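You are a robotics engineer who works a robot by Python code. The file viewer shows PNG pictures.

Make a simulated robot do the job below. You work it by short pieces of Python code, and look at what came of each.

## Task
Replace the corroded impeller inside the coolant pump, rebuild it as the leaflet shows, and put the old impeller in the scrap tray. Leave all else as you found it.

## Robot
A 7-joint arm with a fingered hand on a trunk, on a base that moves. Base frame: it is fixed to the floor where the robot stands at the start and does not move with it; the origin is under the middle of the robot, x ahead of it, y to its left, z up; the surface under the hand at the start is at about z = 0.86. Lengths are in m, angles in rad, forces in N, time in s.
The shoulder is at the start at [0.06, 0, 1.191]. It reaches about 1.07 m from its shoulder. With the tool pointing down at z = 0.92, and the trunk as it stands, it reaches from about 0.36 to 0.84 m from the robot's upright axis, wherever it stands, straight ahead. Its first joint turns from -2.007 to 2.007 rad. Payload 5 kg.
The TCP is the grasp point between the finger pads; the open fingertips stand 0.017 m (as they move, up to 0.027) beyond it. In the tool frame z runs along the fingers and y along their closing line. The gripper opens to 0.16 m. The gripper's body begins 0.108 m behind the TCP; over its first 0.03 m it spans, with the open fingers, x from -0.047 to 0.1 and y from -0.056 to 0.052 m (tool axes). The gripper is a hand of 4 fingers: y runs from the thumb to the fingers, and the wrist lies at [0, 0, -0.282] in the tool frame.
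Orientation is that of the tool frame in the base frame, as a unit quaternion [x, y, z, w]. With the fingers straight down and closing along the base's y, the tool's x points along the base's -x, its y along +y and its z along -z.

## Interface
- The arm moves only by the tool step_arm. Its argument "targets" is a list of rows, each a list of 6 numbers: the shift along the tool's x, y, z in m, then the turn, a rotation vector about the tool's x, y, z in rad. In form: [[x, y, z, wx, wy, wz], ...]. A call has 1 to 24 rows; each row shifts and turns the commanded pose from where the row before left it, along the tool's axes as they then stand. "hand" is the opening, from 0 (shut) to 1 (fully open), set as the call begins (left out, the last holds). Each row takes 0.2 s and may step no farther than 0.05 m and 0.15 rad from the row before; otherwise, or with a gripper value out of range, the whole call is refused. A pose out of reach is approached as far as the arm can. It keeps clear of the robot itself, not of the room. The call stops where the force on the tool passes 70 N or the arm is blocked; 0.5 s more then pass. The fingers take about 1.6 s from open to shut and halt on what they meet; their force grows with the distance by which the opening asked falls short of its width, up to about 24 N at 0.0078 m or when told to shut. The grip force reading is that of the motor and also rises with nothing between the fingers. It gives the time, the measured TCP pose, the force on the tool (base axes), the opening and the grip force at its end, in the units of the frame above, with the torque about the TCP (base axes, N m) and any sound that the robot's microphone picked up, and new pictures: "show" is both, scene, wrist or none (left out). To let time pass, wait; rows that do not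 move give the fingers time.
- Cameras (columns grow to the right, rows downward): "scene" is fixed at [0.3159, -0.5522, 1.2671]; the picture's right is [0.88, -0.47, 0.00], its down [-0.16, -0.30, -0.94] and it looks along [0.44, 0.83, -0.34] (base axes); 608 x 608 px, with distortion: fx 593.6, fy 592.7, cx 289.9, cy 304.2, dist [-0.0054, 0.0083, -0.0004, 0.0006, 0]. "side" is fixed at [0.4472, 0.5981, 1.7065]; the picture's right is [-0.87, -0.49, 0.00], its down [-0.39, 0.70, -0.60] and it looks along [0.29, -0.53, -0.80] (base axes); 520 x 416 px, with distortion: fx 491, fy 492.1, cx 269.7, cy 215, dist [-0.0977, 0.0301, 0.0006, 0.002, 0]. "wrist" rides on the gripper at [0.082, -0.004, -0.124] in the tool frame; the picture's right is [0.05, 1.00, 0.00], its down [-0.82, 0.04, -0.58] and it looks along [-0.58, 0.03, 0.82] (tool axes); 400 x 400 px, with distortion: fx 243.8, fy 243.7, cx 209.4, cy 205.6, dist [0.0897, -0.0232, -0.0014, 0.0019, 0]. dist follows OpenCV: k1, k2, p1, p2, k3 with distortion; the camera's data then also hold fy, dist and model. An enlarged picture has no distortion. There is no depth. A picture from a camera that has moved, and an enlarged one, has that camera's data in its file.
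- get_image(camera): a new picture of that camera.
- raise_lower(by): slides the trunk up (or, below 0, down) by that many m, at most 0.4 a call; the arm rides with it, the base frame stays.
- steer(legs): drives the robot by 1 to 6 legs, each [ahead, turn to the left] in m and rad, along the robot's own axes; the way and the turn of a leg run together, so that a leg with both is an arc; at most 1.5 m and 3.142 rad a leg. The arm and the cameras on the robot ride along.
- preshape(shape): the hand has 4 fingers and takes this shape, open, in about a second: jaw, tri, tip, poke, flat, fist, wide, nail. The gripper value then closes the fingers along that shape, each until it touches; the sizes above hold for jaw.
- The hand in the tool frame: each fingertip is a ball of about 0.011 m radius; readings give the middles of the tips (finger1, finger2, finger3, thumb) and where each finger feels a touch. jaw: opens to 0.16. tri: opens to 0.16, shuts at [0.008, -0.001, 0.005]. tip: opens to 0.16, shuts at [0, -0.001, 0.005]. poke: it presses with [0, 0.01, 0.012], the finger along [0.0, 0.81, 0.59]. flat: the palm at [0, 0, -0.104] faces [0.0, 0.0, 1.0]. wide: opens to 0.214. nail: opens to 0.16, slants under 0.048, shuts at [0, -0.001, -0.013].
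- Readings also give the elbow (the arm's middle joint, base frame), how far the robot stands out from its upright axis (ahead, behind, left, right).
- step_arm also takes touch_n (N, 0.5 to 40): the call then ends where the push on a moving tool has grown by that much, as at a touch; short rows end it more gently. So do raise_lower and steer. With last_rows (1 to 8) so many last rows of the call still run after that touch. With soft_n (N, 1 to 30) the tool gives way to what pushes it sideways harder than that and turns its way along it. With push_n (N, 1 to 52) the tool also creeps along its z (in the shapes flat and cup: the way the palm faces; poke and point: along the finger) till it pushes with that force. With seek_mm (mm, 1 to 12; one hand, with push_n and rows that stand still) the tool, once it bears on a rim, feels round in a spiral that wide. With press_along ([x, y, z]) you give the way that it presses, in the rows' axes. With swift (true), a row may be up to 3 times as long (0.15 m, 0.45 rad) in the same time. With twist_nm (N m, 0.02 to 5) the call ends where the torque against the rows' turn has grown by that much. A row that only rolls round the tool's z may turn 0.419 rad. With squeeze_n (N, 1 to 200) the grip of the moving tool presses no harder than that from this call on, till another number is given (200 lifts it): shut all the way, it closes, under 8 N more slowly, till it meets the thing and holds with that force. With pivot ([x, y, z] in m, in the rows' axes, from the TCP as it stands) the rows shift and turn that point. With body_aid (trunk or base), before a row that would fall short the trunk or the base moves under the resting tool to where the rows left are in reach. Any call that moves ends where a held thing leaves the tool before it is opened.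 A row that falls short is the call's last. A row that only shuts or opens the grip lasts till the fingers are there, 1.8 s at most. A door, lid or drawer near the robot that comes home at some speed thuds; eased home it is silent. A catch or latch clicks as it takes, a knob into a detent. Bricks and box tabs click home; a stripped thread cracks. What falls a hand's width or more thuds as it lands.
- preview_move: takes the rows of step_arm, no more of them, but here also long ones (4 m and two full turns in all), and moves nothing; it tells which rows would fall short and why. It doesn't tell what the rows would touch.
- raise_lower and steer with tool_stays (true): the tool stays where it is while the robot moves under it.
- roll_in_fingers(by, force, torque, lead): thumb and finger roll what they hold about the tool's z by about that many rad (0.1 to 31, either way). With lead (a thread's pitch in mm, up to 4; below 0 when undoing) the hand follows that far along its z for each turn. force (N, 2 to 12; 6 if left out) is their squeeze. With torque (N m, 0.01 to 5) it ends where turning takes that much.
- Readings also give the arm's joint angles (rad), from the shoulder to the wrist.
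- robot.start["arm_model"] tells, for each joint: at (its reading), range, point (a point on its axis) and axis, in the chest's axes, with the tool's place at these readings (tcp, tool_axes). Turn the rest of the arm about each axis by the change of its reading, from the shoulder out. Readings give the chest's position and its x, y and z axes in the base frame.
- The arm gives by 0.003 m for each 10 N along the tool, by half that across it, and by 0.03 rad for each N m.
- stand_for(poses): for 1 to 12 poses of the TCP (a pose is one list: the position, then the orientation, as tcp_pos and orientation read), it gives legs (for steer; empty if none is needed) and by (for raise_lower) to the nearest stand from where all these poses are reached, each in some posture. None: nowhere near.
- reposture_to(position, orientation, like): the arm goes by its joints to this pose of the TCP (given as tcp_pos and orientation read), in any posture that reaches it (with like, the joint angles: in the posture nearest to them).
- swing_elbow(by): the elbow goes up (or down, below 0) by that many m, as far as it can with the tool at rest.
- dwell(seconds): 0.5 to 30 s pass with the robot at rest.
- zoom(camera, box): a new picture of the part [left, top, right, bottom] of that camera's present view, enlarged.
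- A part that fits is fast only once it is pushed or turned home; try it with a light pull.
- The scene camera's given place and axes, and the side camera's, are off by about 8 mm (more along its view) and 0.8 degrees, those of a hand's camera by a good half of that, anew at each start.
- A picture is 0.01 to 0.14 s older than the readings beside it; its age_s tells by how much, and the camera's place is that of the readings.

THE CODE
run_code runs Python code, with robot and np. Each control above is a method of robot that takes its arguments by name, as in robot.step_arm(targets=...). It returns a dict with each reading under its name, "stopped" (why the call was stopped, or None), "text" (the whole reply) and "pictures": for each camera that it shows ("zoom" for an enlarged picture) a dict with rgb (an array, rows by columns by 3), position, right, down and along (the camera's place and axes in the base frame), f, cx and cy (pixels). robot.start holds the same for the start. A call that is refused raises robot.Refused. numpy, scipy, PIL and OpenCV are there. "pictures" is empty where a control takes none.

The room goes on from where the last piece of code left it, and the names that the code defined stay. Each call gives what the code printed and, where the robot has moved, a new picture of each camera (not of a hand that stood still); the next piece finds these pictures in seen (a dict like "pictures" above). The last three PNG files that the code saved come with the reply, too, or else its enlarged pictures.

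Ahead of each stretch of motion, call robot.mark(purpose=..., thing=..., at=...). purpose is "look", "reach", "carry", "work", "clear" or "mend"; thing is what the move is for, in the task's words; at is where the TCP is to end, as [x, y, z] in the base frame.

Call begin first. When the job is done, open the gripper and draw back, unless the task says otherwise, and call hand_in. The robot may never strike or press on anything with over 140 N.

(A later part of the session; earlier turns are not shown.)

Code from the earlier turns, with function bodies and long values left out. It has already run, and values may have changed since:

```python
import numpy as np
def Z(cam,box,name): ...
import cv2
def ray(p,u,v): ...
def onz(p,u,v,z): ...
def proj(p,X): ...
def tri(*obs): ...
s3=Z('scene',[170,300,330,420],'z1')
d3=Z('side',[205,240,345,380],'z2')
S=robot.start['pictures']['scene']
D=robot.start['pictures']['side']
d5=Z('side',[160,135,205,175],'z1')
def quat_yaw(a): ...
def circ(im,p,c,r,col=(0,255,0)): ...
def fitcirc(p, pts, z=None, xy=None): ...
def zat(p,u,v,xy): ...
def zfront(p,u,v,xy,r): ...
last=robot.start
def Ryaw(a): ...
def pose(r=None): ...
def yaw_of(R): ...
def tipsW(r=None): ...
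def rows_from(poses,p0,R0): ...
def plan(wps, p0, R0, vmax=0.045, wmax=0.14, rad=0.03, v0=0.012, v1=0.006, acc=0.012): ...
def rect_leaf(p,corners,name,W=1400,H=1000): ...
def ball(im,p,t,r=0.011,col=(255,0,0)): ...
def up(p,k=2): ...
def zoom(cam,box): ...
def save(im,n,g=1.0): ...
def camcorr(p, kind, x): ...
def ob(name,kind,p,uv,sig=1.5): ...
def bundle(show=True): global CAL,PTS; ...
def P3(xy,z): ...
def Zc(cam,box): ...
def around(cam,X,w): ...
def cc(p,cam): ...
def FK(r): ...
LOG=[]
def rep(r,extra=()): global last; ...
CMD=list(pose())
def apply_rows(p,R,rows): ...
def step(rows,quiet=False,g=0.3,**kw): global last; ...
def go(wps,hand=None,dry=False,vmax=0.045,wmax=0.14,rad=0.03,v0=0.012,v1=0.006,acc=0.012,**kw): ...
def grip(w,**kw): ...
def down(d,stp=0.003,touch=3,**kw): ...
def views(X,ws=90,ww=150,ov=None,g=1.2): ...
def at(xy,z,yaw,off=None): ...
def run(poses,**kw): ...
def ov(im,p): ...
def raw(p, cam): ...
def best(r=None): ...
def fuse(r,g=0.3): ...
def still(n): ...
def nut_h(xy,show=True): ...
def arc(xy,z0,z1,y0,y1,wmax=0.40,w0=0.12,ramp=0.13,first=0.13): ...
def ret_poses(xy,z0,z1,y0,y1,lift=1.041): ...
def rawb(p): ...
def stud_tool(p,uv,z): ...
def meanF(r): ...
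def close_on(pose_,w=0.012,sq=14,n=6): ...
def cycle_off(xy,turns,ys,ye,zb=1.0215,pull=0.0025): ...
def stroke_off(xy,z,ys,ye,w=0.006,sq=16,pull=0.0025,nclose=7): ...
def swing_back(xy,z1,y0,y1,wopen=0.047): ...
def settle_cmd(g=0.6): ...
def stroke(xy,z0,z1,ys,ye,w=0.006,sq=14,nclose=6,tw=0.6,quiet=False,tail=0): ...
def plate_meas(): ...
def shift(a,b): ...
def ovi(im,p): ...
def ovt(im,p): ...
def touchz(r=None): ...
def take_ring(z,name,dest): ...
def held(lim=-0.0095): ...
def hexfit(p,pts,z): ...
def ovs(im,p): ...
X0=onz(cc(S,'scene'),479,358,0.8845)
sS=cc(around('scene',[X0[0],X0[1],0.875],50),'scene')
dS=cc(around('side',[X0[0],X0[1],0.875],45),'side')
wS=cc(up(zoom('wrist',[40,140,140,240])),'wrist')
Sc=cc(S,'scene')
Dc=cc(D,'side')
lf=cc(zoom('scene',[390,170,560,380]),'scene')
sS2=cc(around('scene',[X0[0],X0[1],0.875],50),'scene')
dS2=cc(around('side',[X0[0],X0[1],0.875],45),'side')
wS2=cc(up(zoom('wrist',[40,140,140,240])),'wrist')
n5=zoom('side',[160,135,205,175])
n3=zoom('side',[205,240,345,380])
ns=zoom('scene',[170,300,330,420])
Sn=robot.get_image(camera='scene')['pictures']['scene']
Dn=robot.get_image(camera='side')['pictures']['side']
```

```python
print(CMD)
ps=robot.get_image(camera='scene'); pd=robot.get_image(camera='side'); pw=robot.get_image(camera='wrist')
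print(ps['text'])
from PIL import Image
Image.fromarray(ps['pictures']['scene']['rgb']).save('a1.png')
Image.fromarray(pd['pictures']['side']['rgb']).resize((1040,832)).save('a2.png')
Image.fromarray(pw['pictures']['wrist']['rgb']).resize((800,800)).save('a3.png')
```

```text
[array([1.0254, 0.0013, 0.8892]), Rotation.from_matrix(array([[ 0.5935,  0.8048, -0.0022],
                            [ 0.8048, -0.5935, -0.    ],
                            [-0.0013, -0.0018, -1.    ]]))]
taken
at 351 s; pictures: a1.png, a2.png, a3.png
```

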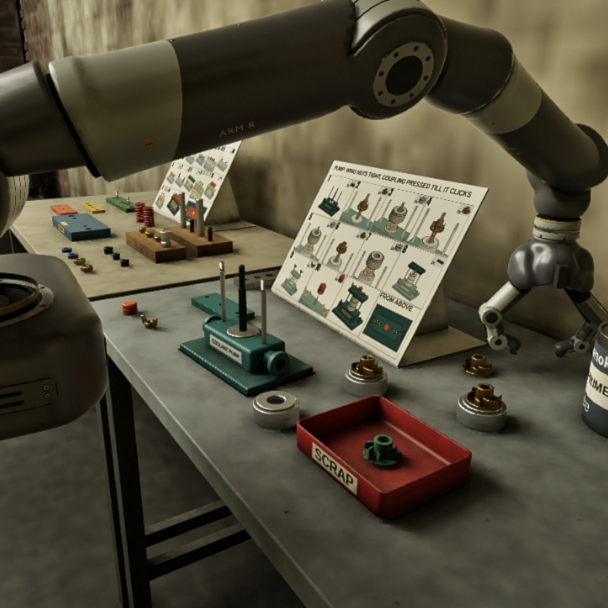

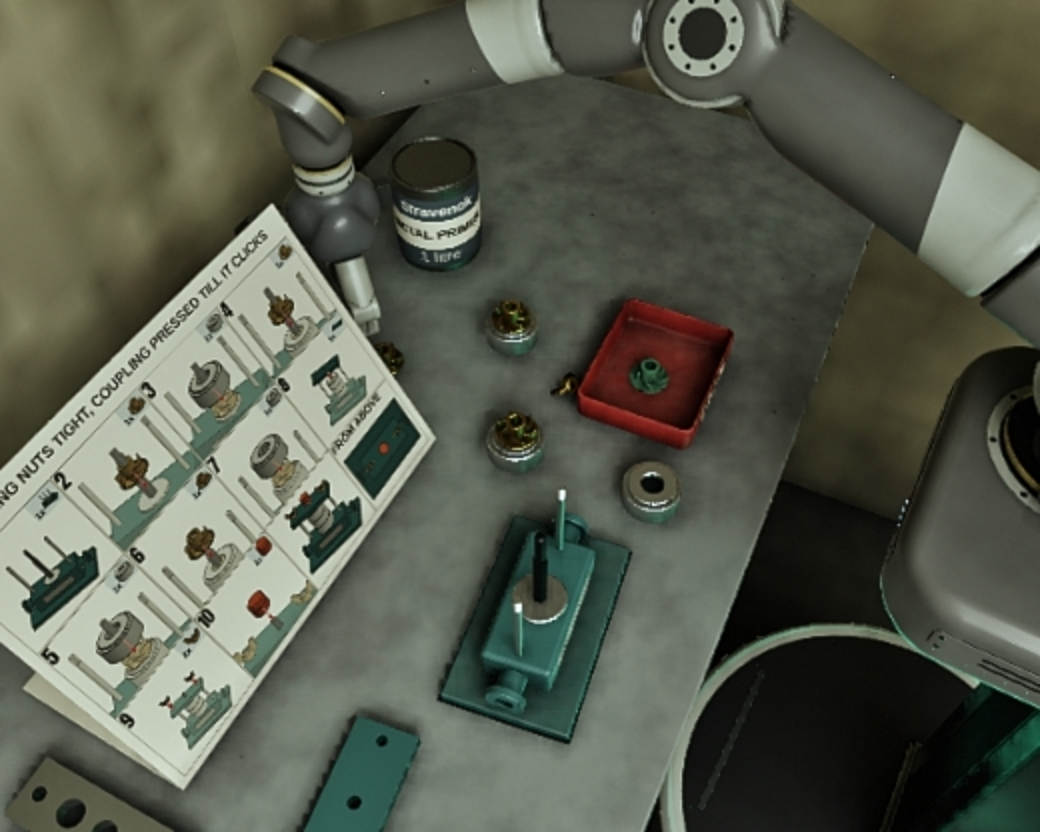

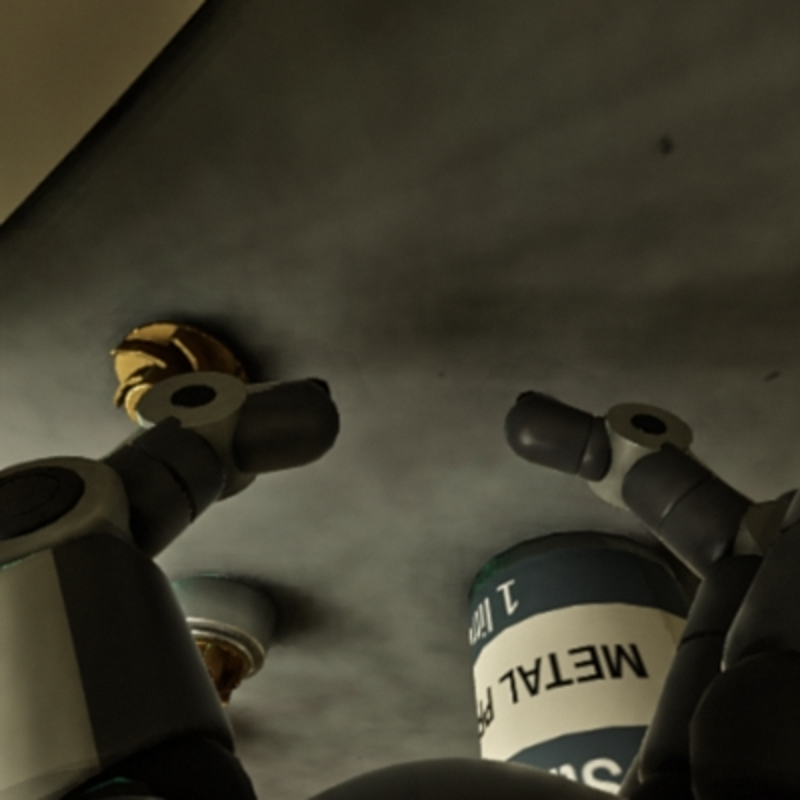

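```python
print(last['text'])
print(robot.start['arm_model'])
a=cc(zoom('scene',[380,200,608,428]),'scene');save(a['rgb'],'z1',1.5)
b=cc(zoom('side',[100,70,260,198]),'side');save(b['rgb'],'z2',1.5)
print(a['rgb'].shape,b['rgb'].shape)
# fingertips of fingers 1/3 in logs with nail shape
for r in LOG[-40:]:
    print(round(r['time'],1) if 'time' in r else '', np.round(r['tcp_pos'],3), r.get('gripper'), np.round(r['fingertips'],3).tolist())
```

```text
clock: 350.9
tcp_pos: [1.0243, 0.0016, 0.8891]
orientation: [0.893, 0.45, -0.002, -0.001]
ft_force: [-0.4, 0.1, 0.3]
moment: [-0.01, 0.0, -0.02]
finger_gap: 0.0486
finger_force: 0.0
shape: nail
fingertips: [[0.0299, 0.1259, -0.015], [-0.0012, 0.0341, -0.0118], [-0.0298, 0.1237, -0.0137], [-0.0002, -0.037, -0.0134]]
joint angles: [0.229, 1.203, 0.546, 0.904, -0.944, 1.368, 0.483]
elbow: [0.6583, -0.0642, 1.3012]
joints allow a turn about the tool's z of: [3.142, -3.491]
trunk travel left (down, up): [-0.799, 0.191]
robot x, y, heading: [0.2268, 0.0037, 0.0]
stands out: [0.932, 0.302, 0.345, 0.345]
chest position: [0.23, -0.0009, 1.1903]
chest axes: [[1.0, 0.0001, -0.0001], [-0.0001, 1.0, -0.0002], [0.0001, 0.0002, 1.0]]
{'at': [0.84107, 0.47456, 0.72169, 1.56608, -0.74491, 1.45194, -2.05024], 'range': [[-1.95477, 1.95477], [-0.31416, 2.70526], [-2.56563, 2.56563], [0.03491, 2.56563], [-2.86234, 2.86234], [-2.86234, 2.86234], [-3.00197, 3.00197]], 'point': [[0.0599, 0.0, -0.0999], [0.0599, 0.0, 0.0001], [0.0953, -0.0395, 0.1033], [0.2149, -0.134, 0.3306], [0.3449, -0.1549, 0.3233], [0.5959, -0.1706, 0.2327], [0.5959, -0.1706, 0.1627]], 'axis': [[0.0001, 0.0, -1.0], [0.7454, 0.6667, 0.0], [0.3046, -0.3406, 0.8895], [0.1677, 0.9385, 0.3019], [0.939, -0.0588, -0.3388], [0.4002, 0.7678, -0.5004], [0.0004, -0.0004, -1.0]], 'slides':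 [False, False, False, False, False, False, False], 'tcp': [0.596, -0.1707, -0.049], 'tool_axes': [[-1.0, 0.0009, -0.0004], [0.0009, 1.0, -0.0004], [0.0004, -0.0004, -1.0]]}
(608, 608, 3) (417, 520, 3)
 [0.723 0.125 1.064] None [[0.03, 0.092, 0.006], [-0.0, 0.085, 0.007], [-0.03, 0.09, 0.006], [0.0, -0.089, 0.006]]
 [0.648 0.235 0.989] None [[0.03, 0.047, 0.006], [0.0, 0.047, 0.006], [-0.03, 0.046, 0.005], [0.0, -0.049, 0.004]]
 [0.65  0.236 0.955] None [[0.03, 0.047, 0.006], [0.0, 0.047, 0.006], [-0.03, 0.046, 0.005], [0.0, -0.049, 0.004]]
 [0.649 0.235 0.955] None [[0.03, 0.021, 0.007], [0.001, 0.039, 0.006], [-0.03, 0.026, 0.006], [-0.0, -0.043, 0.004]]
 [0.648 0.236 0.982] None [[0.03, 0.019, 0.006], [-0.001, 0.038, 0.006], [-0.03, 0.025, 0.005], [-0.0, -0.039, 0.003]]
 [ 0.851 -0.064  0.889] None [[0.03, 0.019, 0.006], [-0.001, 0.038, 0.006], [-0.03, 0.025, 0.005], [-0.0, -0.039, 0.003]]
 [ 0.851 -0.064  0.881] None [[0.03, 0.019, 0.006], [0.001, 0.037, 0.006], [-0.03, 0.024, 0.006], [-0.0, -0.039, 0.003]]
 [ 0.85  -0.066  0.881] None [[0.03, 0.047, 0.006], [0.0, 0.049, 0.006], [-0.031, 0.048, 0.006], [-0.0, -0.05, 0.004]]
 [0.779 0.019 1.049] None [[0.03, 0.047, 0.006], [0.0, 0.049, 0.006], [-0.031, 0.048, 0.006], [-0.0, -0.05, 0.004]]
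 [0.779 0.019 1.049] None [[0.031, 0.119, -0.01], [0.0, 0.09, 0.007], [-0.03, 0.118, -0.009], [-0.0, -0.091, 0.005]]
 [0.646 0.236 0.998] None [[0.03, 0.125, -0.015], [-0.001, 0.037, -0.01], [-0.03, 0.125, -0.015], [-0.0, -0.038, -0.012]]
 [0.648 0.235 0.958] None [[0.03, 0.125, -0.015], [-0.001, 0.037, -0.01], [-0.03, 0.125, -0.015], [-0.0, -0.038, -0.012]]
 [0.647 0.234 0.937] None [[0.03, 0.124, -0.015], [0.0, 0.034, -0.012], [-0.03, 0.125, -0.015], [0.0, -0.037, -0.014]]
 [0.646 0.235 0.936] None [[0.03, 0.096, 0.004], [0.0, 0.03, -0.012], [-0.03, 0.095, 0.004], [0.0, -0.031, -0.014]]
 [0.646 0.234 0.947] None [[0.03, 0.096, 0.004], [0.0, 0.03, -0.012], [-0.03, 0.095, 0.004], [0.0, -0.031, -0.014]]
 [0.648 0.235 1.005] None [[0.03, 0.096, 0.004], [0.0, 0.03, -0.012], [-0.03, 0.095, 0.004], [0.0, -0.031, -0.014]]
 [ 0.85  -0.066  0.9  ] None [[0.03, 0.096, 0.004], [0.0, 0.03, -0.012], [-0.03, 0.095, 0.004], [0.0, -0.031, -0.014]]
 [ 0.85  -0.068  0.884] None [[0.03, 0.096, 0.004], [0.001, 0.03, -0.013], [-0.03, 0.095, 0.004], [0.0, -0.031, -0.014]]
 [ 0.85  -0.068  0.884] None [[0.03, 0.124, -0.014], [0.001, 0.036, -0.012], [-0.03, 0.125, -0.015], [-0.0, -0.036, -0.014]]
 [0.783 0.021 1.051] None [[0.03, 0.123, -0.013], [0.001, 0.036, -0.012], [-0.03, 0.125, -0.015], [0.0, -0.036, -0.013]]
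 [0.783 0.021 1.05 ] None [[0.03, 0.09, 0.008], [0.0, 0.086, 0.006], [-0.03, 0.093, 0.006], [-0.001, -0.088, 0.006]]
 [0.648 0.234 0.961] None [[0.029, 0.046, 0.007], [-0.001, 0.047, 0.005], [-0.03, 0.047, 0.006], [-0.0, -0.048, 0.003]]
 [0.646 0.232 0.932] None [[0.029, 0.046, 0.007], [-0.001, 0.047, 0.005], [-0.03, 0.047, 0.006], [-0.0, -0.048, 0.003]]
 [0.647 0.235 0.931] None [[0.03, 0.022, 0.005], [0.0, 0.04, 0.006], [-0.031, 0.022, 0.007], [-0.0, -0.04, 0.004]]
 [0.648 0.235 0.958] None [[0.03, 0.022, 0.005], [-0.0, 0.038, 0.006], [-0.031, 0.022, 0.007], [-0.0, -0.04, 0.004]]
 [0.615 0.057 0.89 ] None [[0.03, 0.022, 0.005], [-0.0, 0.038, 0.006], [-0.031, 0.022, 0.007], [-0.0, -0.04, 0.004]]
 [0.616 0.057 0.882] None [[0.03, 0.022, 0.005], [-0.0, 0.038, 0.006], [-0.031, 0.022, 0.007], [-0.0, -0.04, 0.004]]
 [0.616 0.057 0.882] None [[0.03, 0.048, 0.007], [-0.0, 0.048, 0.007], [-0.03, 0.047, 0.006], [0.0, -0.05, 0.004]]
 [0.615 0.058 0.929] None [[0.03, 0.048, 0.007], [-0.0, 0.048, 0.007], [-0.03, 0.047, 0.006], [0.0, -0.05, 0.004]]
 [0.645 0.236 0.95 ] None [[0.03, 0.038, 0.006], [0.0, 0.038, 0.006], [-0.03, 0.038, 0.006], [0.0, -0.04, 0.004]]
 [0.646 0.235 0.928] None [[0.03, 0.038, 0.006], [0.0, 0.038, 0.006], [-0.03, 0.038, 0.006], [0.0, -0.04, 0.004]]
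 [0.645 0.233 0.929] None [[0.03, 0.022, 0.003], [0.001, 0.032, 0.007], [-0.03, 0.023, 0.004], [0.0, -0.03, 0.004]]
 [0.645 0.234 0.938] None [[0.03, 0.022, 0.003], [-0.0, 0.032, 0.006], [-0.03, 0.023, 0.004], [0.0, -0.029, 0.004]]
 [0.644 0.234 1.018] None [[0.03, 0.021, 0.004], [0.0, 0.034, 0.007], [-0.03, 0.022, 0.004], [0.001, -0.028, 0.003]]
 [ 0.684 -0.079  0.907] None [[0.03, 0.022, 0.005], [0.0, 0.034, 0.007], [-0.03, 0.023, 0.005], [0.0, -0.029, 0.004]]
 [ 0.683 -0.08   0.884] None [[0.03, 0.023, 0.005], [0.0, 0.034, 0.007], [-0.03, 0.024, 0.005], [0.0, -0.029, 0.004]]
 [ 0.685 -0.079  0.884] None [[0.031, 0.036, 0.006], [-0.0, 0.037, 0.007], [-0.03, 0.037, 0.006], [-0.0, -0.039, 0.005]]
 [ 0.78  -0.057  1.018] None [[0.031, 0.036, 0.006], [-0.0, 0.037, 0.007], [-0.03, 0.037, 0.006], [-0.0, -0.039, 0.005]]
 [ 0.78  -0.056  1.018] None [[0.03, 0.118, -0.009], [0.001, 0.09, 0.007], [-0.03, 0.118, -0.01], [-0.0, -0.088, 0.007]]
 [1.024 0.002 0.889] None [[0.03, 0.126, -0.015], [-0.001, 0.034, -0.012], [-0.03, 0.124, -0.014], [-0.0, -0.037, -0.013]]
at 351 s; pictures: z1.png, z2.png
```

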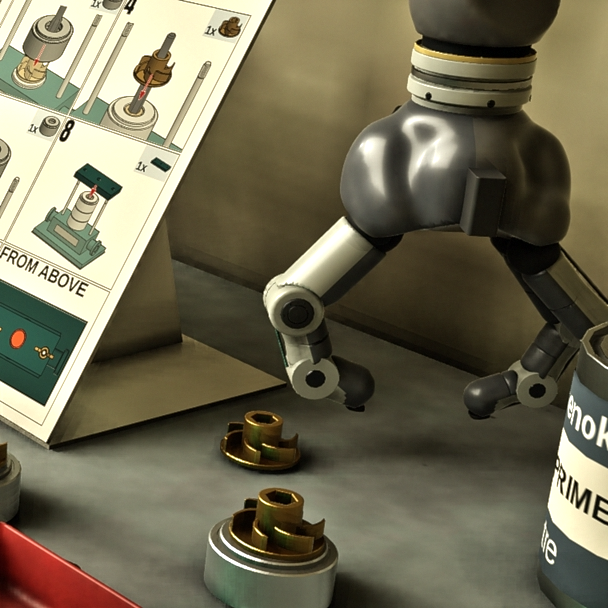

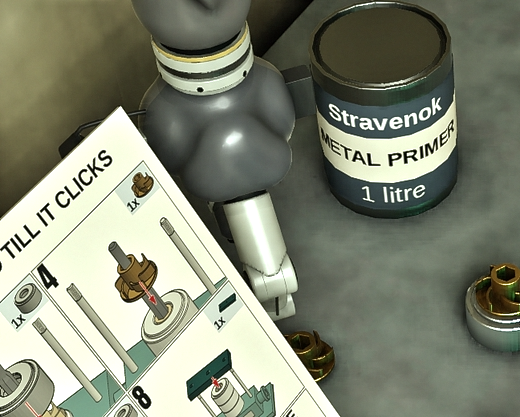

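```python
p,R=pose(last)
def onplane(cam,u,v,p0,n):
    o,d=ray(cam,u,v);return o+d*((p0-o)@n)/(d@n)
xt=R.apply([1,0,0])
for nm,(u,v) in dict(pk=(294,308),pk_out=(264,305),dk=(315,378),dk_out=(292,380),tip=(355,385),base=(365,235),palm_l=(341,185),palm_r=(570,200),f2k=(537,391),flange_l=(411,80),flange_r=(536,90),wr_l=(408,10),wr_r=(560,10)).items():
    X=onplane(a,u,v,p,xt);print(nm,np.round(R.inv().apply(X-p),3))
for nm,(u,v) in dict(strut0=(95,362),strut1=(183,340),foot0=(50,446),foot1=(287,385),foot2=(186,337)).items(): print(nm,onz(a,u,v,0.863).round(3))
for r in LOG:
    if r.get('shape')=='nail': print(r['clock'],np.round(r['tcp_pos'],3),r['finger_gap'],r['finger_force'],np.round(r['fingertips'],3).tolist())
```

```text
pk [ 0.    -0.072 -0.059]
pk_out [-0.    -0.088 -0.06 ]
dk [-0.    -0.055 -0.018]
dk_out [-0.    -0.068 -0.016]
tip [ 0.    -0.033 -0.015]
base [ 0.    -0.04  -0.104]
palm_l [ 0.    -0.056 -0.132]
palm_r [ 0.     0.062 -0.13 ]
f2k [-0.     0.064 -0.019]
flange_l [ 0.    -0.028 -0.191]
flange_r [ 0.     0.035 -0.189]
wr_l [-0.    -0.035 -0.228]
wr_r [ 0.     0.039 -0.231]
strut0 [0.953 0.191 0.863]
strut1 [1.031 0.194 0.863]
foot0 [0.849 0.103 0.863]
foot1 [1.038 0.107 0.863]
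foot2 [1.036 0.198 0.863]
228.3 [0.649 0.234 1.001] 0.1576 0.0 [[0.03, 0.12, -0.011], [0.0, 0.085, 0.009], [-0.03, 0.116, -0.008], [0.0, -0.086, 0.007]]
232.5 [0.649 0.234 1.001] 0.0481 0.1 [[0.03, 0.123, -0.014], [-0.0, 0.034, -0.012], [-0.03, 0.122, -0.012], [-0.0, -0.036, -0.014]]
233.4 [0.648 0.234 0.985] 0.0481 0.0 [[0.03, 0.123, -0.014], [-0.0, 0.034, -0.012], [-0.03, 0.122, -0.012], [-0.0, -0.036, -0.014]]
235.1 [0.648 0.236 0.963] 0.0481 0.1 [[0.03, 0.123, -0.014], [-0.0, 0.034, -0.012], [-0.03, 0.122, -0.012], [-0.0, -0.036, -0.014]]
237.2 [0.648 0.236 0.963] 0.0367 9.6 [[0.03, 0.108, -0.001], [0.0, 0.028, -0.011], [-0.029, 0.097, 0.003], [-0.0, -0.032, -0.014]]
238.8 [0.647 0.235 0.976] 0.0335 9.8 [[0.03, 0.108, -0.001], [0.001, 0.027, -0.012], [-0.03, 0.096, 0.005], [0.0, -0.03, -0.014]]
239.7 [0.646 0.235 0.97 ] 0.0335 10.4 [[0.03, 0.108, -0.001], [0.001, 0.027, -0.012], [-0.03, 0.096, 0.005], [0.0, -0.03, -0.014]]
241.1 [0.648 0.234 0.971] 0.049 0.1 [[0.03, 0.123, -0.012], [0.0, 0.035, -0.01], [-0.03, 0.12, -0.012], [0.0, -0.037, -0.015]]
242.0 [0.648 0.234 0.978] 0.0491 0.0 [[0.03, 0.124, -0.015], [0.0, 0.035, -0.01], [-0.03, 0.125, -0.016], [0.0, -0.037, -0.015]]
243.7 [0.648 0.234 0.978] 0.0296 0.1 [[0.03, 0.124, -0.015], [-0.0, 0.025, -0.012], [-0.03, 0.124, -0.016], [0.0, -0.028, -0.014]]
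245.6 [0.647 0.234 0.972] 0.0299 0.0 [[0.03, 0.124, -0.015], [-0.0, 0.025, -0.012], [-0.03, 0.124, -0.016], [0.0, -0.028, -0.014]]
247.4 [0.646 0.234 0.973] 0.0157 10.4 [[0.03, 0.096, 0.004], [-0.0, 0.017, -0.013], [-0.03, 0.095, 0.004], [-0.0, -0.02, -0.015]]
249.3 [0.647 0.235 0.987] 0.0081 4.6 [[0.03, 0.094, 0.004], [0.0, 0.012, -0.013], [-0.03, 0.093, 0.005], [0.0, -0.016, -0.013]]
250.9 [0.648 0.235 0.988] 0.0492 0.0 [[0.03, 0.125, -0.015], [-0.0, 0.035, -0.011], [-0.03, 0.125, -0.015], [0.001, -0.037, -0.013]]
252.6 [0.648 0.235 0.962] 0.0492 0.2 [[0.03, 0.123, -0.014], [-0.0, 0.035, -0.011], [-0.03, 0.125, -0.015], [0.001, -0.037, -0.013]]
254.3 [0.647 0.237 0.961] 0.0366 14.3 [[0.03, 0.1, 0.002], [0.001, 0.029, -0.012], [-0.03, 0.098, 0.001], [-0.0, -0.032, -0.014]]
255.6 [0.647 0.236 0.972] 0.0363 14.3 [[0.03, 0.094, 0.004], [0.001, 0.029, -0.012], [-0.031, 0.094, 0.004], [-0.0, -0.032, -0.014]]
257.7 [0.647 0.235 1.007] 0.0364 14.3 [[0.03, 0.094, 0.004], [0.001, 0.029, -0.012], [-0.031, 0.094, 0.004], [-0.0, -0.032, -0.014]]
261.2 [0.765 0.071 0.896] 0.0364 13.8 [[0.03, 0.094, 0.004], [0.001, 0.029, -0.012], [-0.031, 0.094, 0.004], [-0.0, -0.032, -0.014]]
263.2 [0.765 0.071 0.888] 0.0363 14.0 [[0.03, 0.094, 0.004], [0.001, 0.029, -0.012], [-0.031, 0.094, 0.004], [0.0, -0.031, -0.015]]
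264.9 [0.765 0.072 0.887] 0.0493 0.1 [[0.03, 0.125, -0.015], [-0.001, 0.035, -0.011], [-0.03, 0.124, -0.014], [-0.0, -0.037, -0.013]]
266.8 [0.723 0.125 1.064] 0.0493 0.1 [[0.03, 0.125, -0.015], [-0.001, 0.035, -0.011], [-0.03, 0.125, -0.015], [-0.0, -0.037, -0.013]]
285.7 [0.779 0.019 1.049] 0.1594 0.0 [[0.031, 0.119, -0.01], [0.0, 0.09, 0.007], [-0.03, 0.118, -0.009], [-0.0, -0.091, 0.005]]
288.6 [0.646 0.236 0.998] 0.05 0.0 [[0.03, 0.125, -0.015], [-0.001, 0.037, -0.01], [-0.03, 0.125, -0.015], [-0.0, -0.038, -0.012]]
289.7 [0.648 0.235 0.958] 0.05 0.2 [[0.03, 0.125, -0.015], [-0.001, 0.037, -0.01], [-0.03, 0.125, -0.015], [-0.0, -0.038, -0.012]]
291.3 [0.647 0.234 0.937] 0.0485 0.1 [[0.03, 0.124, -0.015], [0.0, 0.034, -0.012], [-0.03, 0.125, -0.015], [0.0, -0.037, -0.014]]
293.2 [0.646 0.235 0.936] 0.0391 13.9 [[0.03, 0.096, 0.004], [0.0, 0.03, -0.012], [-0.03, 0.095, 0.004], [0.0, -0.031, -0.014]]
294.5 [0.646 0.234 0.947] 0.0385 14.1 [[0.03, 0.096, 0.004], [0.0, 0.03, -0.012], [-0.03, 0.095, 0.004], [0.0, -0.031, -0.014]]
297.5 [0.648 0.235 1.005] 0.0385 14.1 [[0.03, 0.096, 0.004], [0.0, 0.03, -0.012], [-0.03, 0.095, 0.004], [0.0, -0.031, -0.014]]
301.7 [ 0.85  -0.066  0.9  ] 0.0381 14.0 [[0.03, 0.096, 0.004], [0.0, 0.03, -0.012], [-0.03, 0.095, 0.004], [0.0, -0.031, -0.014]]
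303.9 [ 0.85  -0.068  0.884] 0.0388 13.8 [[0.03, 0.096, 0.004], [0.001, 0.03, -0.013], [-0.03, 0.095, 0.004], [0.0, -0.031, -0.014]]
305.6 [ 0.85  -0.068  0.884] 0.049 0.0 [[0.03, 0.124, -0.014], [0.001, 0.036, -0.012], [-0.03, 0.125, -0.015], [-0.0, -0.036, -0.014]]
307.4 [0.783 0.021 1.051] 0.049 0.1 [[0.03, 0.123, -0.013], [0.001, 0.036, -0.012], [-0.03, 0.125, -0.015], [0.0, -0.036, -0.013]]
347.6 [ 0.78  -0.056  1.018] 0.1594 0.0 [[0.03, 0.118, -0.009], [0.001, 0.09, 0.007], [-0.03, 0.118, -0.01], [-0.0, -0.088, 0.007]]
350.9 [1.024 0.002 0.889] 0.0486 0.0 [[0.03, 0.126, -0.015], [-0.001, 0.034, -0.012], [-0.03, 0.124, -0.014], [-0.0, -0.037, -0.013]]
at 351 s; pictures: none, as the robot has not moved
```

```python
def seg(a,b,r,n=6): return [(np.array(a)+(np.array(b)-np.array(a))*t,r) for t in np.linspace(0,1,n)]
HN=seg((0,-.072,-.059),(0,-.04,-.104),.018)+seg((0,-.072,-.059),(0,-.055,-.018),.015)+seg((0,-.055,-.018),(0,-.037,-.014),.012)
HN+=seg((0,.078,-.06),(0,.04,-.104),.016)+seg((0,.078,-.06),(0,.06,-.019),.015)+seg((0,.06,-.019),(0,.035,-.012),.012)
for sx in(-1,1):
    HN+=seg((sx*.03,.125,-.015),(sx*.03,.085,-.06),.012)+seg((sx*.03,.085,-.06),(sx*.03,.04,-.104),.016)+seg((sx*.03,.125,-.015),(sx*.03,.095,-.011),.012)
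    HN+=seg((sx*.017,-.025,-.135),(sx*.017,.03,-.135),.033)
    HN+=seg((.04,sx*.01,-.128),(.085,sx*.01,-.124),.022)
HN+=seg((0,0,-.17),(0,0,-.282),.042)+[(np.array([0,0,-.29]),.055)]
HP=np.array([h[0] for h in HN]);HR=np.array([h[1] for h in HN])
def d_leaf(P):
    a0=np.array([0.851,0.86]);b0=np.array([0.996,1.127]);e=b0-a0
    q=P[:,[0,2]]-a0;t=np.clip(q@e/(e@e),0,1);dxz=np.linalg.norm(q-t[:,None]*e,axis=1)
    return np.hypot(dxz,np.maximum(0,0.104-P[:,1]))-0.002
def d_cyl(P,c,r,top):
    dr=np.maximum(0,np.linalg.norm(P[:,:2]-np.array(c),axis=1)-r);return np.hypot(dr,np.maximum(0,P[:,2]-top))
OBS=dict(tin=((1.011,-.161),.052,.986),r2=((.849,-.066),.03,.905),r3=((.765,.0715),.03,.908))
def clr(p,R,obs=OBS):
    P=p+R.apply(HP);o={'leaf':(d_leaf(P)-HR).min()}
    for k,v in obs.items(): o[k]=(d_cyl(P,*v)-HR).min()
    return {k:round(float(v)*1000) for k,v in o.items()}
SP=np.array([0.951,0.040])
for y in (-15,-25,-30,-35,-45,-55,-65,-75,-85,-90,-95,-105,-120,-150,-165,-175):
    print(y,[clr(*at(SP,z,np.radians(y))) for z in (0.861,0.91)])
```

```text
-15 [{'leaf': 7, 'tin': 83, 'r2': 82, 'r3': 70}, {'leaf': -14, 'tin': 83, 'r2': 87, 'r3': 89}]
-25 [{'leaf': 4, 'tin': 64, 'r2': 94, 'r3': 74}, {'leaf': -5, 'tin': 64, 'r2': 97, 'r3': 92}]
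-30 [{'leaf': 4, 'tin': 53, 'r2': 99, 'r3': 77}, {'leaf': 0, 'tin': 53, 'r2': 101, 'r3': 94}]
-35 [{'leaf': 4, 'tin': 44, 'r2': 101, 'r3': 81}, {'leaf': 2, 'tin': 44, 'r2': 106, 'r3': 97}]
-45 [{'leaf': 0, 'tin': 27, 'r2': 92, 'r3': 89}, {'leaf': -4, 'tin': 27, 'r2': 108, 'r3': 104}]
-55 [{'leaf': 4, 'tin': 18, 'r2': 81, 'r3': 100}, {'leaf': -15, 'tin': 18, 'r2': 92, 'r3': 112}]
-65 [{'leaf': 9, 'tin': 18, 'r2': 68, 'r3': 112}, {'leaf': -11, 'tin': 18, 'r2': 75, 'r3': 120}]
-75 [{'leaf': 10, 'tin': 24, 'r2': 52, 'r3': 124}, {'leaf': -4, 'tin': 24, 'r2': 58, 'r3': 130}]
-85 [{'leaf': 7, 'tin': 17, 'r2': 38, 'r3': 130}, {'leaf': 2, 'tin': 17, 'r2': 41, 'r3': 139}]
-90 [{'leaf': 5, 'tin': 17, 'r2': 30, 'r3': 132}, {'leaf': 6, 'tin': 17, 'r2': 33, 'r3': 144}]
-95 [{'leaf': 4, 'tin': 20, 'r2': 20, 'r3': 133}, {'leaf': 5, 'tin': 20, 'r2': 25, 'r3': 148}]
-105 [{'leaf': 4, 'tin': 32, 'r2': -1, 'r3': 123}, {'leaf': 2, 'tin': 32, 'r2': 11, 'r3': 135}]
-120 [{'leaf': 5, 'tin': 60, 'r2': -12, 'r3': 103}, {'leaf': -1, 'tin': 60, 'r2': 6, 'r3': 109}]
-150 [{'leaf': 15, 'tin': 51, 'r2': -12, 'r3': 50}, {'leaf': 4, 'tin': 65, 'r2': 6, 'r3': 53}]
-165 [{'leaf': 16, 'tin': 51, 'r2': 4, 'r3': 25}, {'leaf': 9, 'tin': 65, 'r2': 13, 'r3': 29}]
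-175 [{'leaf': 14, 'tin': 51, 'r2': 25, 'r3': 18}, {'leaf': 12, 'tin': 65, 'r2': 29, 'r3': 22}]
at 351 s; pictures: none, as the robot has not moved
```

```python
HN=seg((0,-.072,-.059),(0,-.04,-.104),.018)+seg((0,-.072,-.059),(0,-.055,-.018),.015)+seg((0,-.055,-.018),(0,-.037,-.014),.012)
HN+=seg((0,.078,-.06),(0,.04,-.104),.016)+seg((0,.078,-.06),(0,.06,-.019),.015)+seg((0,.06,-.019),(0,.035,-.012),.012)
HN+=[(np.array([0,-.023,-.135]),.034)]
for sx in(-1,1):
    HN+=seg((sx*.03,.125,-.015),(sx*.03,.085,-.06),.012)+seg((sx*.03,.085,-.06),(sx*.03,.04,-.104),.016)+seg((sx*.03,.125,-.015),(sx*.03,.095,-.011),.012)
    HN+=seg((sx*.017,0.0,-.135),(sx*.017,.03,-.135),.033)
    HN+=seg((.04,sx*.01,-.128),(.085,sx*.01,-.124),.022)
HN+=seg((0,0,-.17),(0,0,-.282),.042)+[(np.array([0,0,-.29]),.055)]
HP=np.array([h[0] for h in HN]);HR=np.array([h[1] for h in HN])
def pathclr(wps,obs=OBS,**kw):
    k=dict(vmax=0.045,wmax=0.14,rad=0.03,v0=0.012,v1=0.006,acc=0.012);k.update(kw)
    ps=plan(wps,CMD[0],CMD[1],k['vmax'],k['wmax'],k['rad'],k['v0'],k['v1'],k['acc'])
    for p_,R_ in ps: print(np.round(p_,3),round(np.degrees(yaw_of(R_))),clr(p_,R_,obs))
O2=dict(OBS,spare=(SP,.022,.872),hub=(SP,.012,.883))
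YS=np.radians(-88)
W=[(np.array([1.005,0.008,0.902]),Ryaw(np.radians(-40))),(np.array([0.965,0.022,0.903]),Ryaw(np.radians(-62))),(np.array([0.951,0.030,0.897]),Ryaw(YS))]
print(clr(*CMD,O2))
pathclr(W,O2,rad=0.02)
go(W,dry=True,rad=0.02)
for y,z in((0.033,0.89),(0.037,0.882),(0.04,0.876),(0.04,0.861)): print(clr(np.array([0.951,y,z]),Ryaw(YS),O2))
```

```text
{'leaf': 62, 'tin': 41, 'r2': 120, 'r3': 161, 'spare': 21, 'hub': 16}
[1.011 0.006 0.898] -39 {'leaf': 49, 'tin': 34, 'r2': 115, 'r3': 150, 'spare': 29, 'hub': 18}
[0.998 0.011 0.902] -44 {'leaf': 36, 'tin': 20, 'r2': 114, 'r3': 142, 'spare': 32, 'hub': 22}
[0.984 0.015 0.903] -51 {'leaf': 24, 'tin': 2, 'r2': 116, 'r3': 136, 'spare': 33, 'hub': 22}
[0.97  0.02  0.903] -59 {'leaf': 12, 'tin': -5, 'r2': 102, 'r3': 131, 'spare': 33, 'hub': 22}
[0.962 0.024 0.901] -67 {'leaf': 9, 'tin': 0, 'r2': 81, 'r3': 131, 'spare': 31, 'hub': 21}
[0.958 0.026 0.9  ] -75 {'leaf': 11, 'tin': 10, 'r2': 62, 'r3': 134, 'spare': 30, 'hub': 21}
[0.954 0.028 0.898] -82 {'leaf': 13, 'tin': 6, 'r2': 48, 'r3': 137, 'spare': 29, 'hub': 20}
[0.952 0.029 0.897] -86 {'leaf': 14, 'tin': 7, 'r2': 38, 'r3': 139, 'spare': 28, 'hub': 20}
[0.951 0.03  0.897] -88 {'leaf': 15, 'tin': 8, 'r2': 33, 'r3': 140, 'spare': 27, 'hub': 20}
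9 every row is in reach
fingertips at the last pose, as now bent (base frame): [[0.987, -0.094, 0.914], [0.953, -0.004, 0.91], [0.927, -0.095, 0.912], [0.951, 0.067, 0.912]]
{'leaf': 13, 'tin': 11, 'r2': 33, 'r3': 140, 'spare': 21, 'hub': 16}
{'leaf': 10, 'tin': 14, 'r2': 34, 'r3': 140, 'spare': 15, 'hub': 14}
{'leaf': 8, 'tin': 17, 'r2': 34, 'r3': 141, 'spare': 9, 'hub': 12}
{'leaf': 11, 'tin': 17, 'r2': 34, 'r3': 134, 'spare': 1, 'hub': 11}
at 351 s; pictures: scene, wrist, side
```

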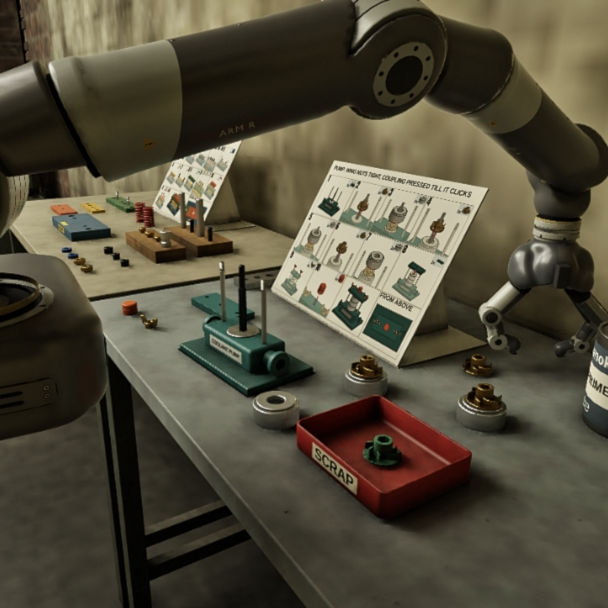

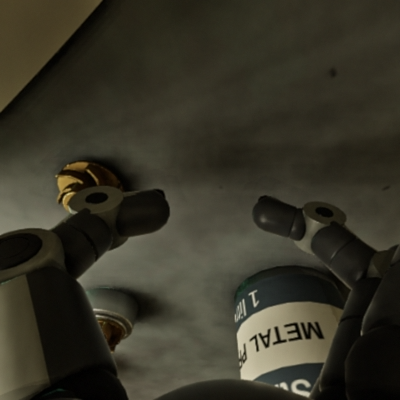

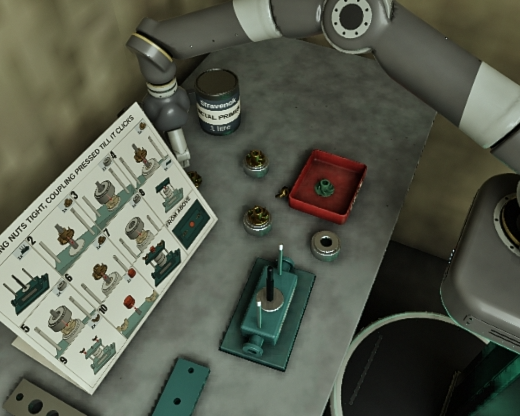

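```python
def mc(p,yaw,obs=O2): return min(clr(np.array(p),Ryaw(np.radians(yaw)),obs).values())
for yaw in (-40,-48,-55,-62,-70,-78,-84,-88):
    res=[]
    for x in np.arange(0.945,1.025,0.005):
        for y in np.arange(0.0,0.062,0.003):
            for z in (0.892,0.9):
                res.append((mc((x,y,z),yaw),round(x,3),round(y,3),z))
    res.sort(reverse=True);print(yaw,[(a_,float(b_),float(c_),d_) for a_,b_,c_,d_ in res[:5]])
```

```text
-40 [(29, 1.02, 0.036, 0.9), (29, 1.02, 0.033, 0.9), (28, 1.02, 0.03, 0.9), (27, 1.02, 0.027, 0.9), (27, 1.015, 0.036, 0.9)]
-48 [(33, 1.02, 0.03, 0.9), (32, 1.02, 0.033, 0.9), (31, 1.02, 0.027, 0.9), (31, 1.015, 0.03, 0.9), (30, 1.02, 0.024, 0.9)]
-55 [(29, 1.02, 0.036, 0.9), (29, 1.02, 0.033, 0.9), (29, 1.02, 0.033, 0.892), (28, 1.02, 0.036, 0.892), (27, 1.02, 0.03, 0.9)]
-62 [(23, 1.02, 0.042, 0.9), (23, 1.02, 0.042, 0.892), (22, 1.02, 0.039, 0.9), (22, 1.02, 0.039, 0.892), (22, 1.015, 0.042, 0.9)]
-70 [(18, 1.02, 0.048, 0.9), (18, 1.02, 0.045, 0.9), (18, 1.02, 0.045, 0.892), (17, 1.02, 0.048, 0.892), (16, 1.015, 0.048, 0.9)]
-78 [(17, 1.02, 0.048, 0.9), (17, 1.02, 0.048, 0.892), (16, 1.015, 0.048, 0.9), (16, 0.985, 0.042, 0.892), (15, 1.02, 0.051, 0.9)]
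-84 [(18, 1.02, 0.048, 0.9), (18, 0.995, 0.042, 0.9), (18, 0.995, 0.042, 0.892), (18, 0.99, 0.042, 0.9), (18, 0.99, 0.042, 0.892)]
-88 [(19, 1.015, 0.045, 0.9), (19, 1.005, 0.042, 0.9), (19, 1.005, 0.042, 0.892), (18, 1.02, 0.048, 0.9), (18, 1.02, 0.045, 0.9)]
at 351 s; pictures: none, as the robot has not moved
```

```python
w=cc(up(seen['wrist']),'wrist') if 'wrist' in seen else None
for u,v in [(472,585),(490,558),(520,542),(570,531),(620,538),(660,560)]:
    X=onz(w,u,v,0.861);print(X.round(3),np.linalg.norm(X[:2]-[1.011,-.161]).round(3))
W=[(np.array([1.017,0.036,0.899]),Ryaw(np.radians(-48))),(np.array([1.003,0.046,0.898]),Ryaw(np.radians(-72))),(np.array([0.982,0.042,0.896]),Ryaw(YS)),(np.array([0.953,0.035,0.893]),Ryaw(YS))]
pathclr(W,O2,rad=0.015)
```

```text
[ 0.972 -0.126  0.861] 0.052
[ 0.991 -0.113  0.861] 0.052
[ 1.008 -0.11   0.861] 0.051
[ 1.031 -0.116  0.861] 0.049
[ 1.049 -0.133  0.861] 0.047
[ 1.058 -0.158  0.861] 0.048
[1.023 0.01  0.892] -39 {'leaf': 54, 'tin': 43, 'r2': 127, 'r3': 160, 'spare': 24, 'hub': 17}
[1.02  0.025 0.896] -44 {'leaf': 39, 'tin': 45, 'r2': 140, 'r3': 161, 'spare': 30, 'hub': 25}
[1.014 0.037 0.898] -51 {'leaf': 26, 'tin': 36, 'r2': 151, 'r3': 164, 'spare': 36, 'hub': 34}
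[1.011 0.041 0.899] -59 {'leaf': 22, 'tin': 24, 'r2': 143, 'r3': 169, 'spare': 38, 'hub': 38}
[1.006 0.043 0.898] -66 {'leaf': 18, 'tin': 16, 'r2': 126, 'r3': 174, 'spare': 40, 'hub': 40}
[1.    0.045 0.898] -74 {'leaf': 16, 'tin': 13, 'r2': 107, 'r3': 177, 'spare': 40, 'hub': 41}
[0.99  0.044 0.897] -82 {'leaf': 16, 'tin': 19, 'r2': 84, 'r3': 174, 'spare': 37, 'hub': 37}
[0.983 0.042 0.896] -87 {'leaf': 15, 'tin': 16, 'r2': 67, 'r3': 172, 'spare': 32, 'hub': 31}
[0.964 0.038 0.894] -88 {'leaf': 11, 'tin': 12, 'r2': 46, 'r3': 153, 'spare': 27, 'hub': 23}
[0.953 0.035 0.893] -88 {'leaf': 11, 'tin': 12, 'r2': 35, 'r3': 142, 'spare': 24, 'hub': 19}
at 351 s; pictures: none, as the robot has not moved
```

```python
robot.mark(purpose='reach',thing='new impeller',at=[0.951,0.040,0.861])
r=go(W,rad=0.015,vmax=0.015,wmax=0.11,acc=0.008,v0=0.008,v1=0.005)
def ovs(im,p):
    circ(im,p,[*SP,0.8635],0.022);circ(im,p,[*SP,0.883],0.0105,(255,0,0))
a,b=views(P3(SP,0.872),70,150,ovs,1.5)
wS=b
```

```text
t 353.8 p [0.9535 0.0343 0.8933] fk-p [-0.6  1.   1.4] yaw -87.7 z [ 0.008  -0.0018] F [-0.4, 1.3, 0.4] M [0.0, -0.03, -0.05] gap 0.0486 gf 0.0
    fingertips: [[0.0299, 0.1259, -0.015], [0.0, 0.0352, -0.0118], [-0.0301, 0.1242, -0.0148], [-0.0002, -0.037, -0.0134]]
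    joint angles: [0.225, 0.967, 0.456, 1.335, -0.766, 1.098, 1.569]
    joints allow a turn about the tool's z of: [2.793, -4.712]
    meas-cmd mm [ 0.5 -0.7  0.3]
at 354 s; pictures: scene, wrist, side, z1.png, z2.png
```

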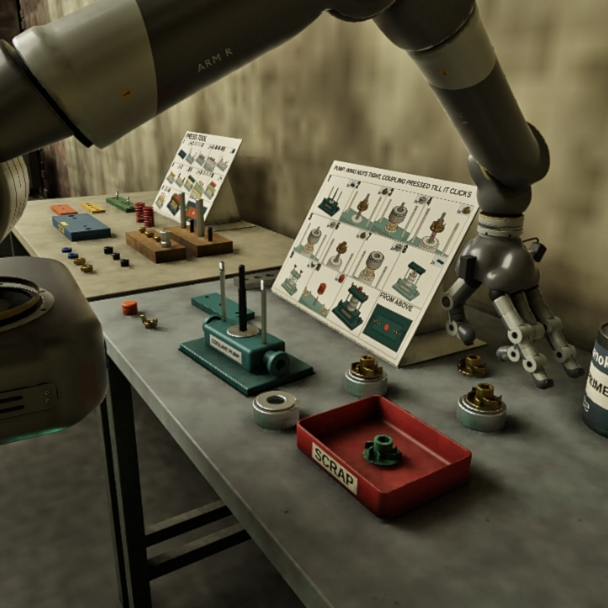

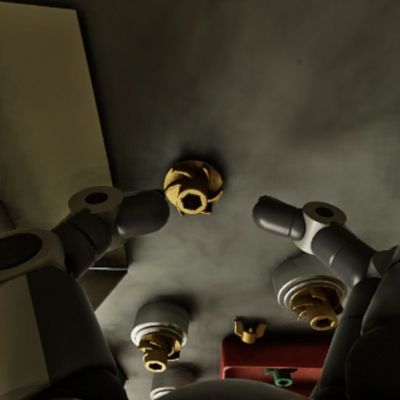

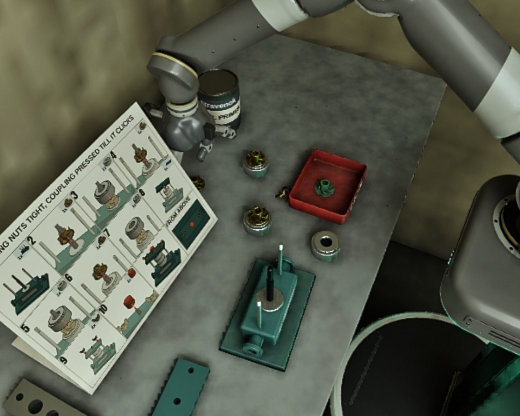

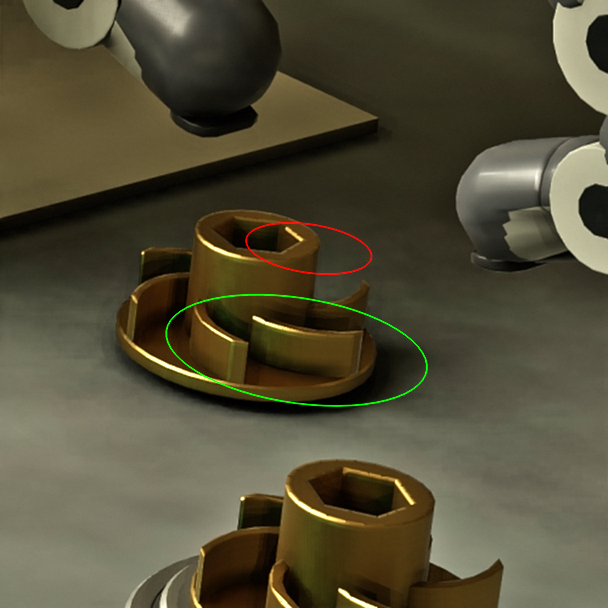

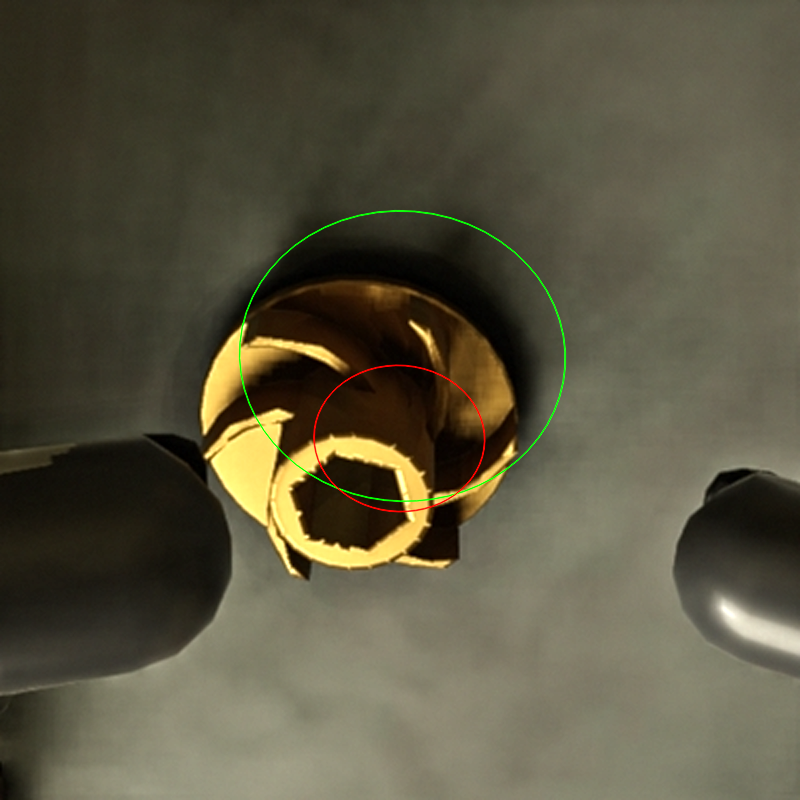

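```python
r=robot.dwell(seconds=1.0);print(r['clock'])
a2,b2=views(P3(SP,0.872),70,150,None,1.5)
print(np.abs(a2['rgb'].astype(float)-a['rgb']).mean(), cv2.phaseCorrelate(np.float32(a['rgb'][190:420,100:400,0]),np.float32(a2['rgb'][190:420,100:400,0])))
pts=[(291,489),(333,455),(397,470),(415,520),(373,549),(303,541)]
print(hexfit(b,pts,0.883))
X,e=tri((b,352,503),(a,256,234));print(X.round(4),e)
print(fitcirc(b,[(201,410),(215,360),(260,305),(350,277),(440,298),(500,365),(518,430)],0.8635))
print(fitcirc(b,[(272,497),(300,450),(350,436),(405,455),(430,505),(405,555),(355,569),(297,550)],0.883))
```

```text
354.8
1.6809363818674976 ((-0.046489547941774845, 0.02783373031145686), 0.8992250281969706)
(array([0.941 , 0.0453]), np.float64(18.67795865036837), np.float64(0.007993940593467084))
[0.9431 0.0451 0.8854] [0.0003, 0.0003]
(array([0.9415, 0.0453]), np.float64(0.021848657267017613))
(array([0.9409, 0.0454]), np.float64(0.010189254289139327))
at 355 s; pictures: scene, wrist, side, z1.png, z2.png
```

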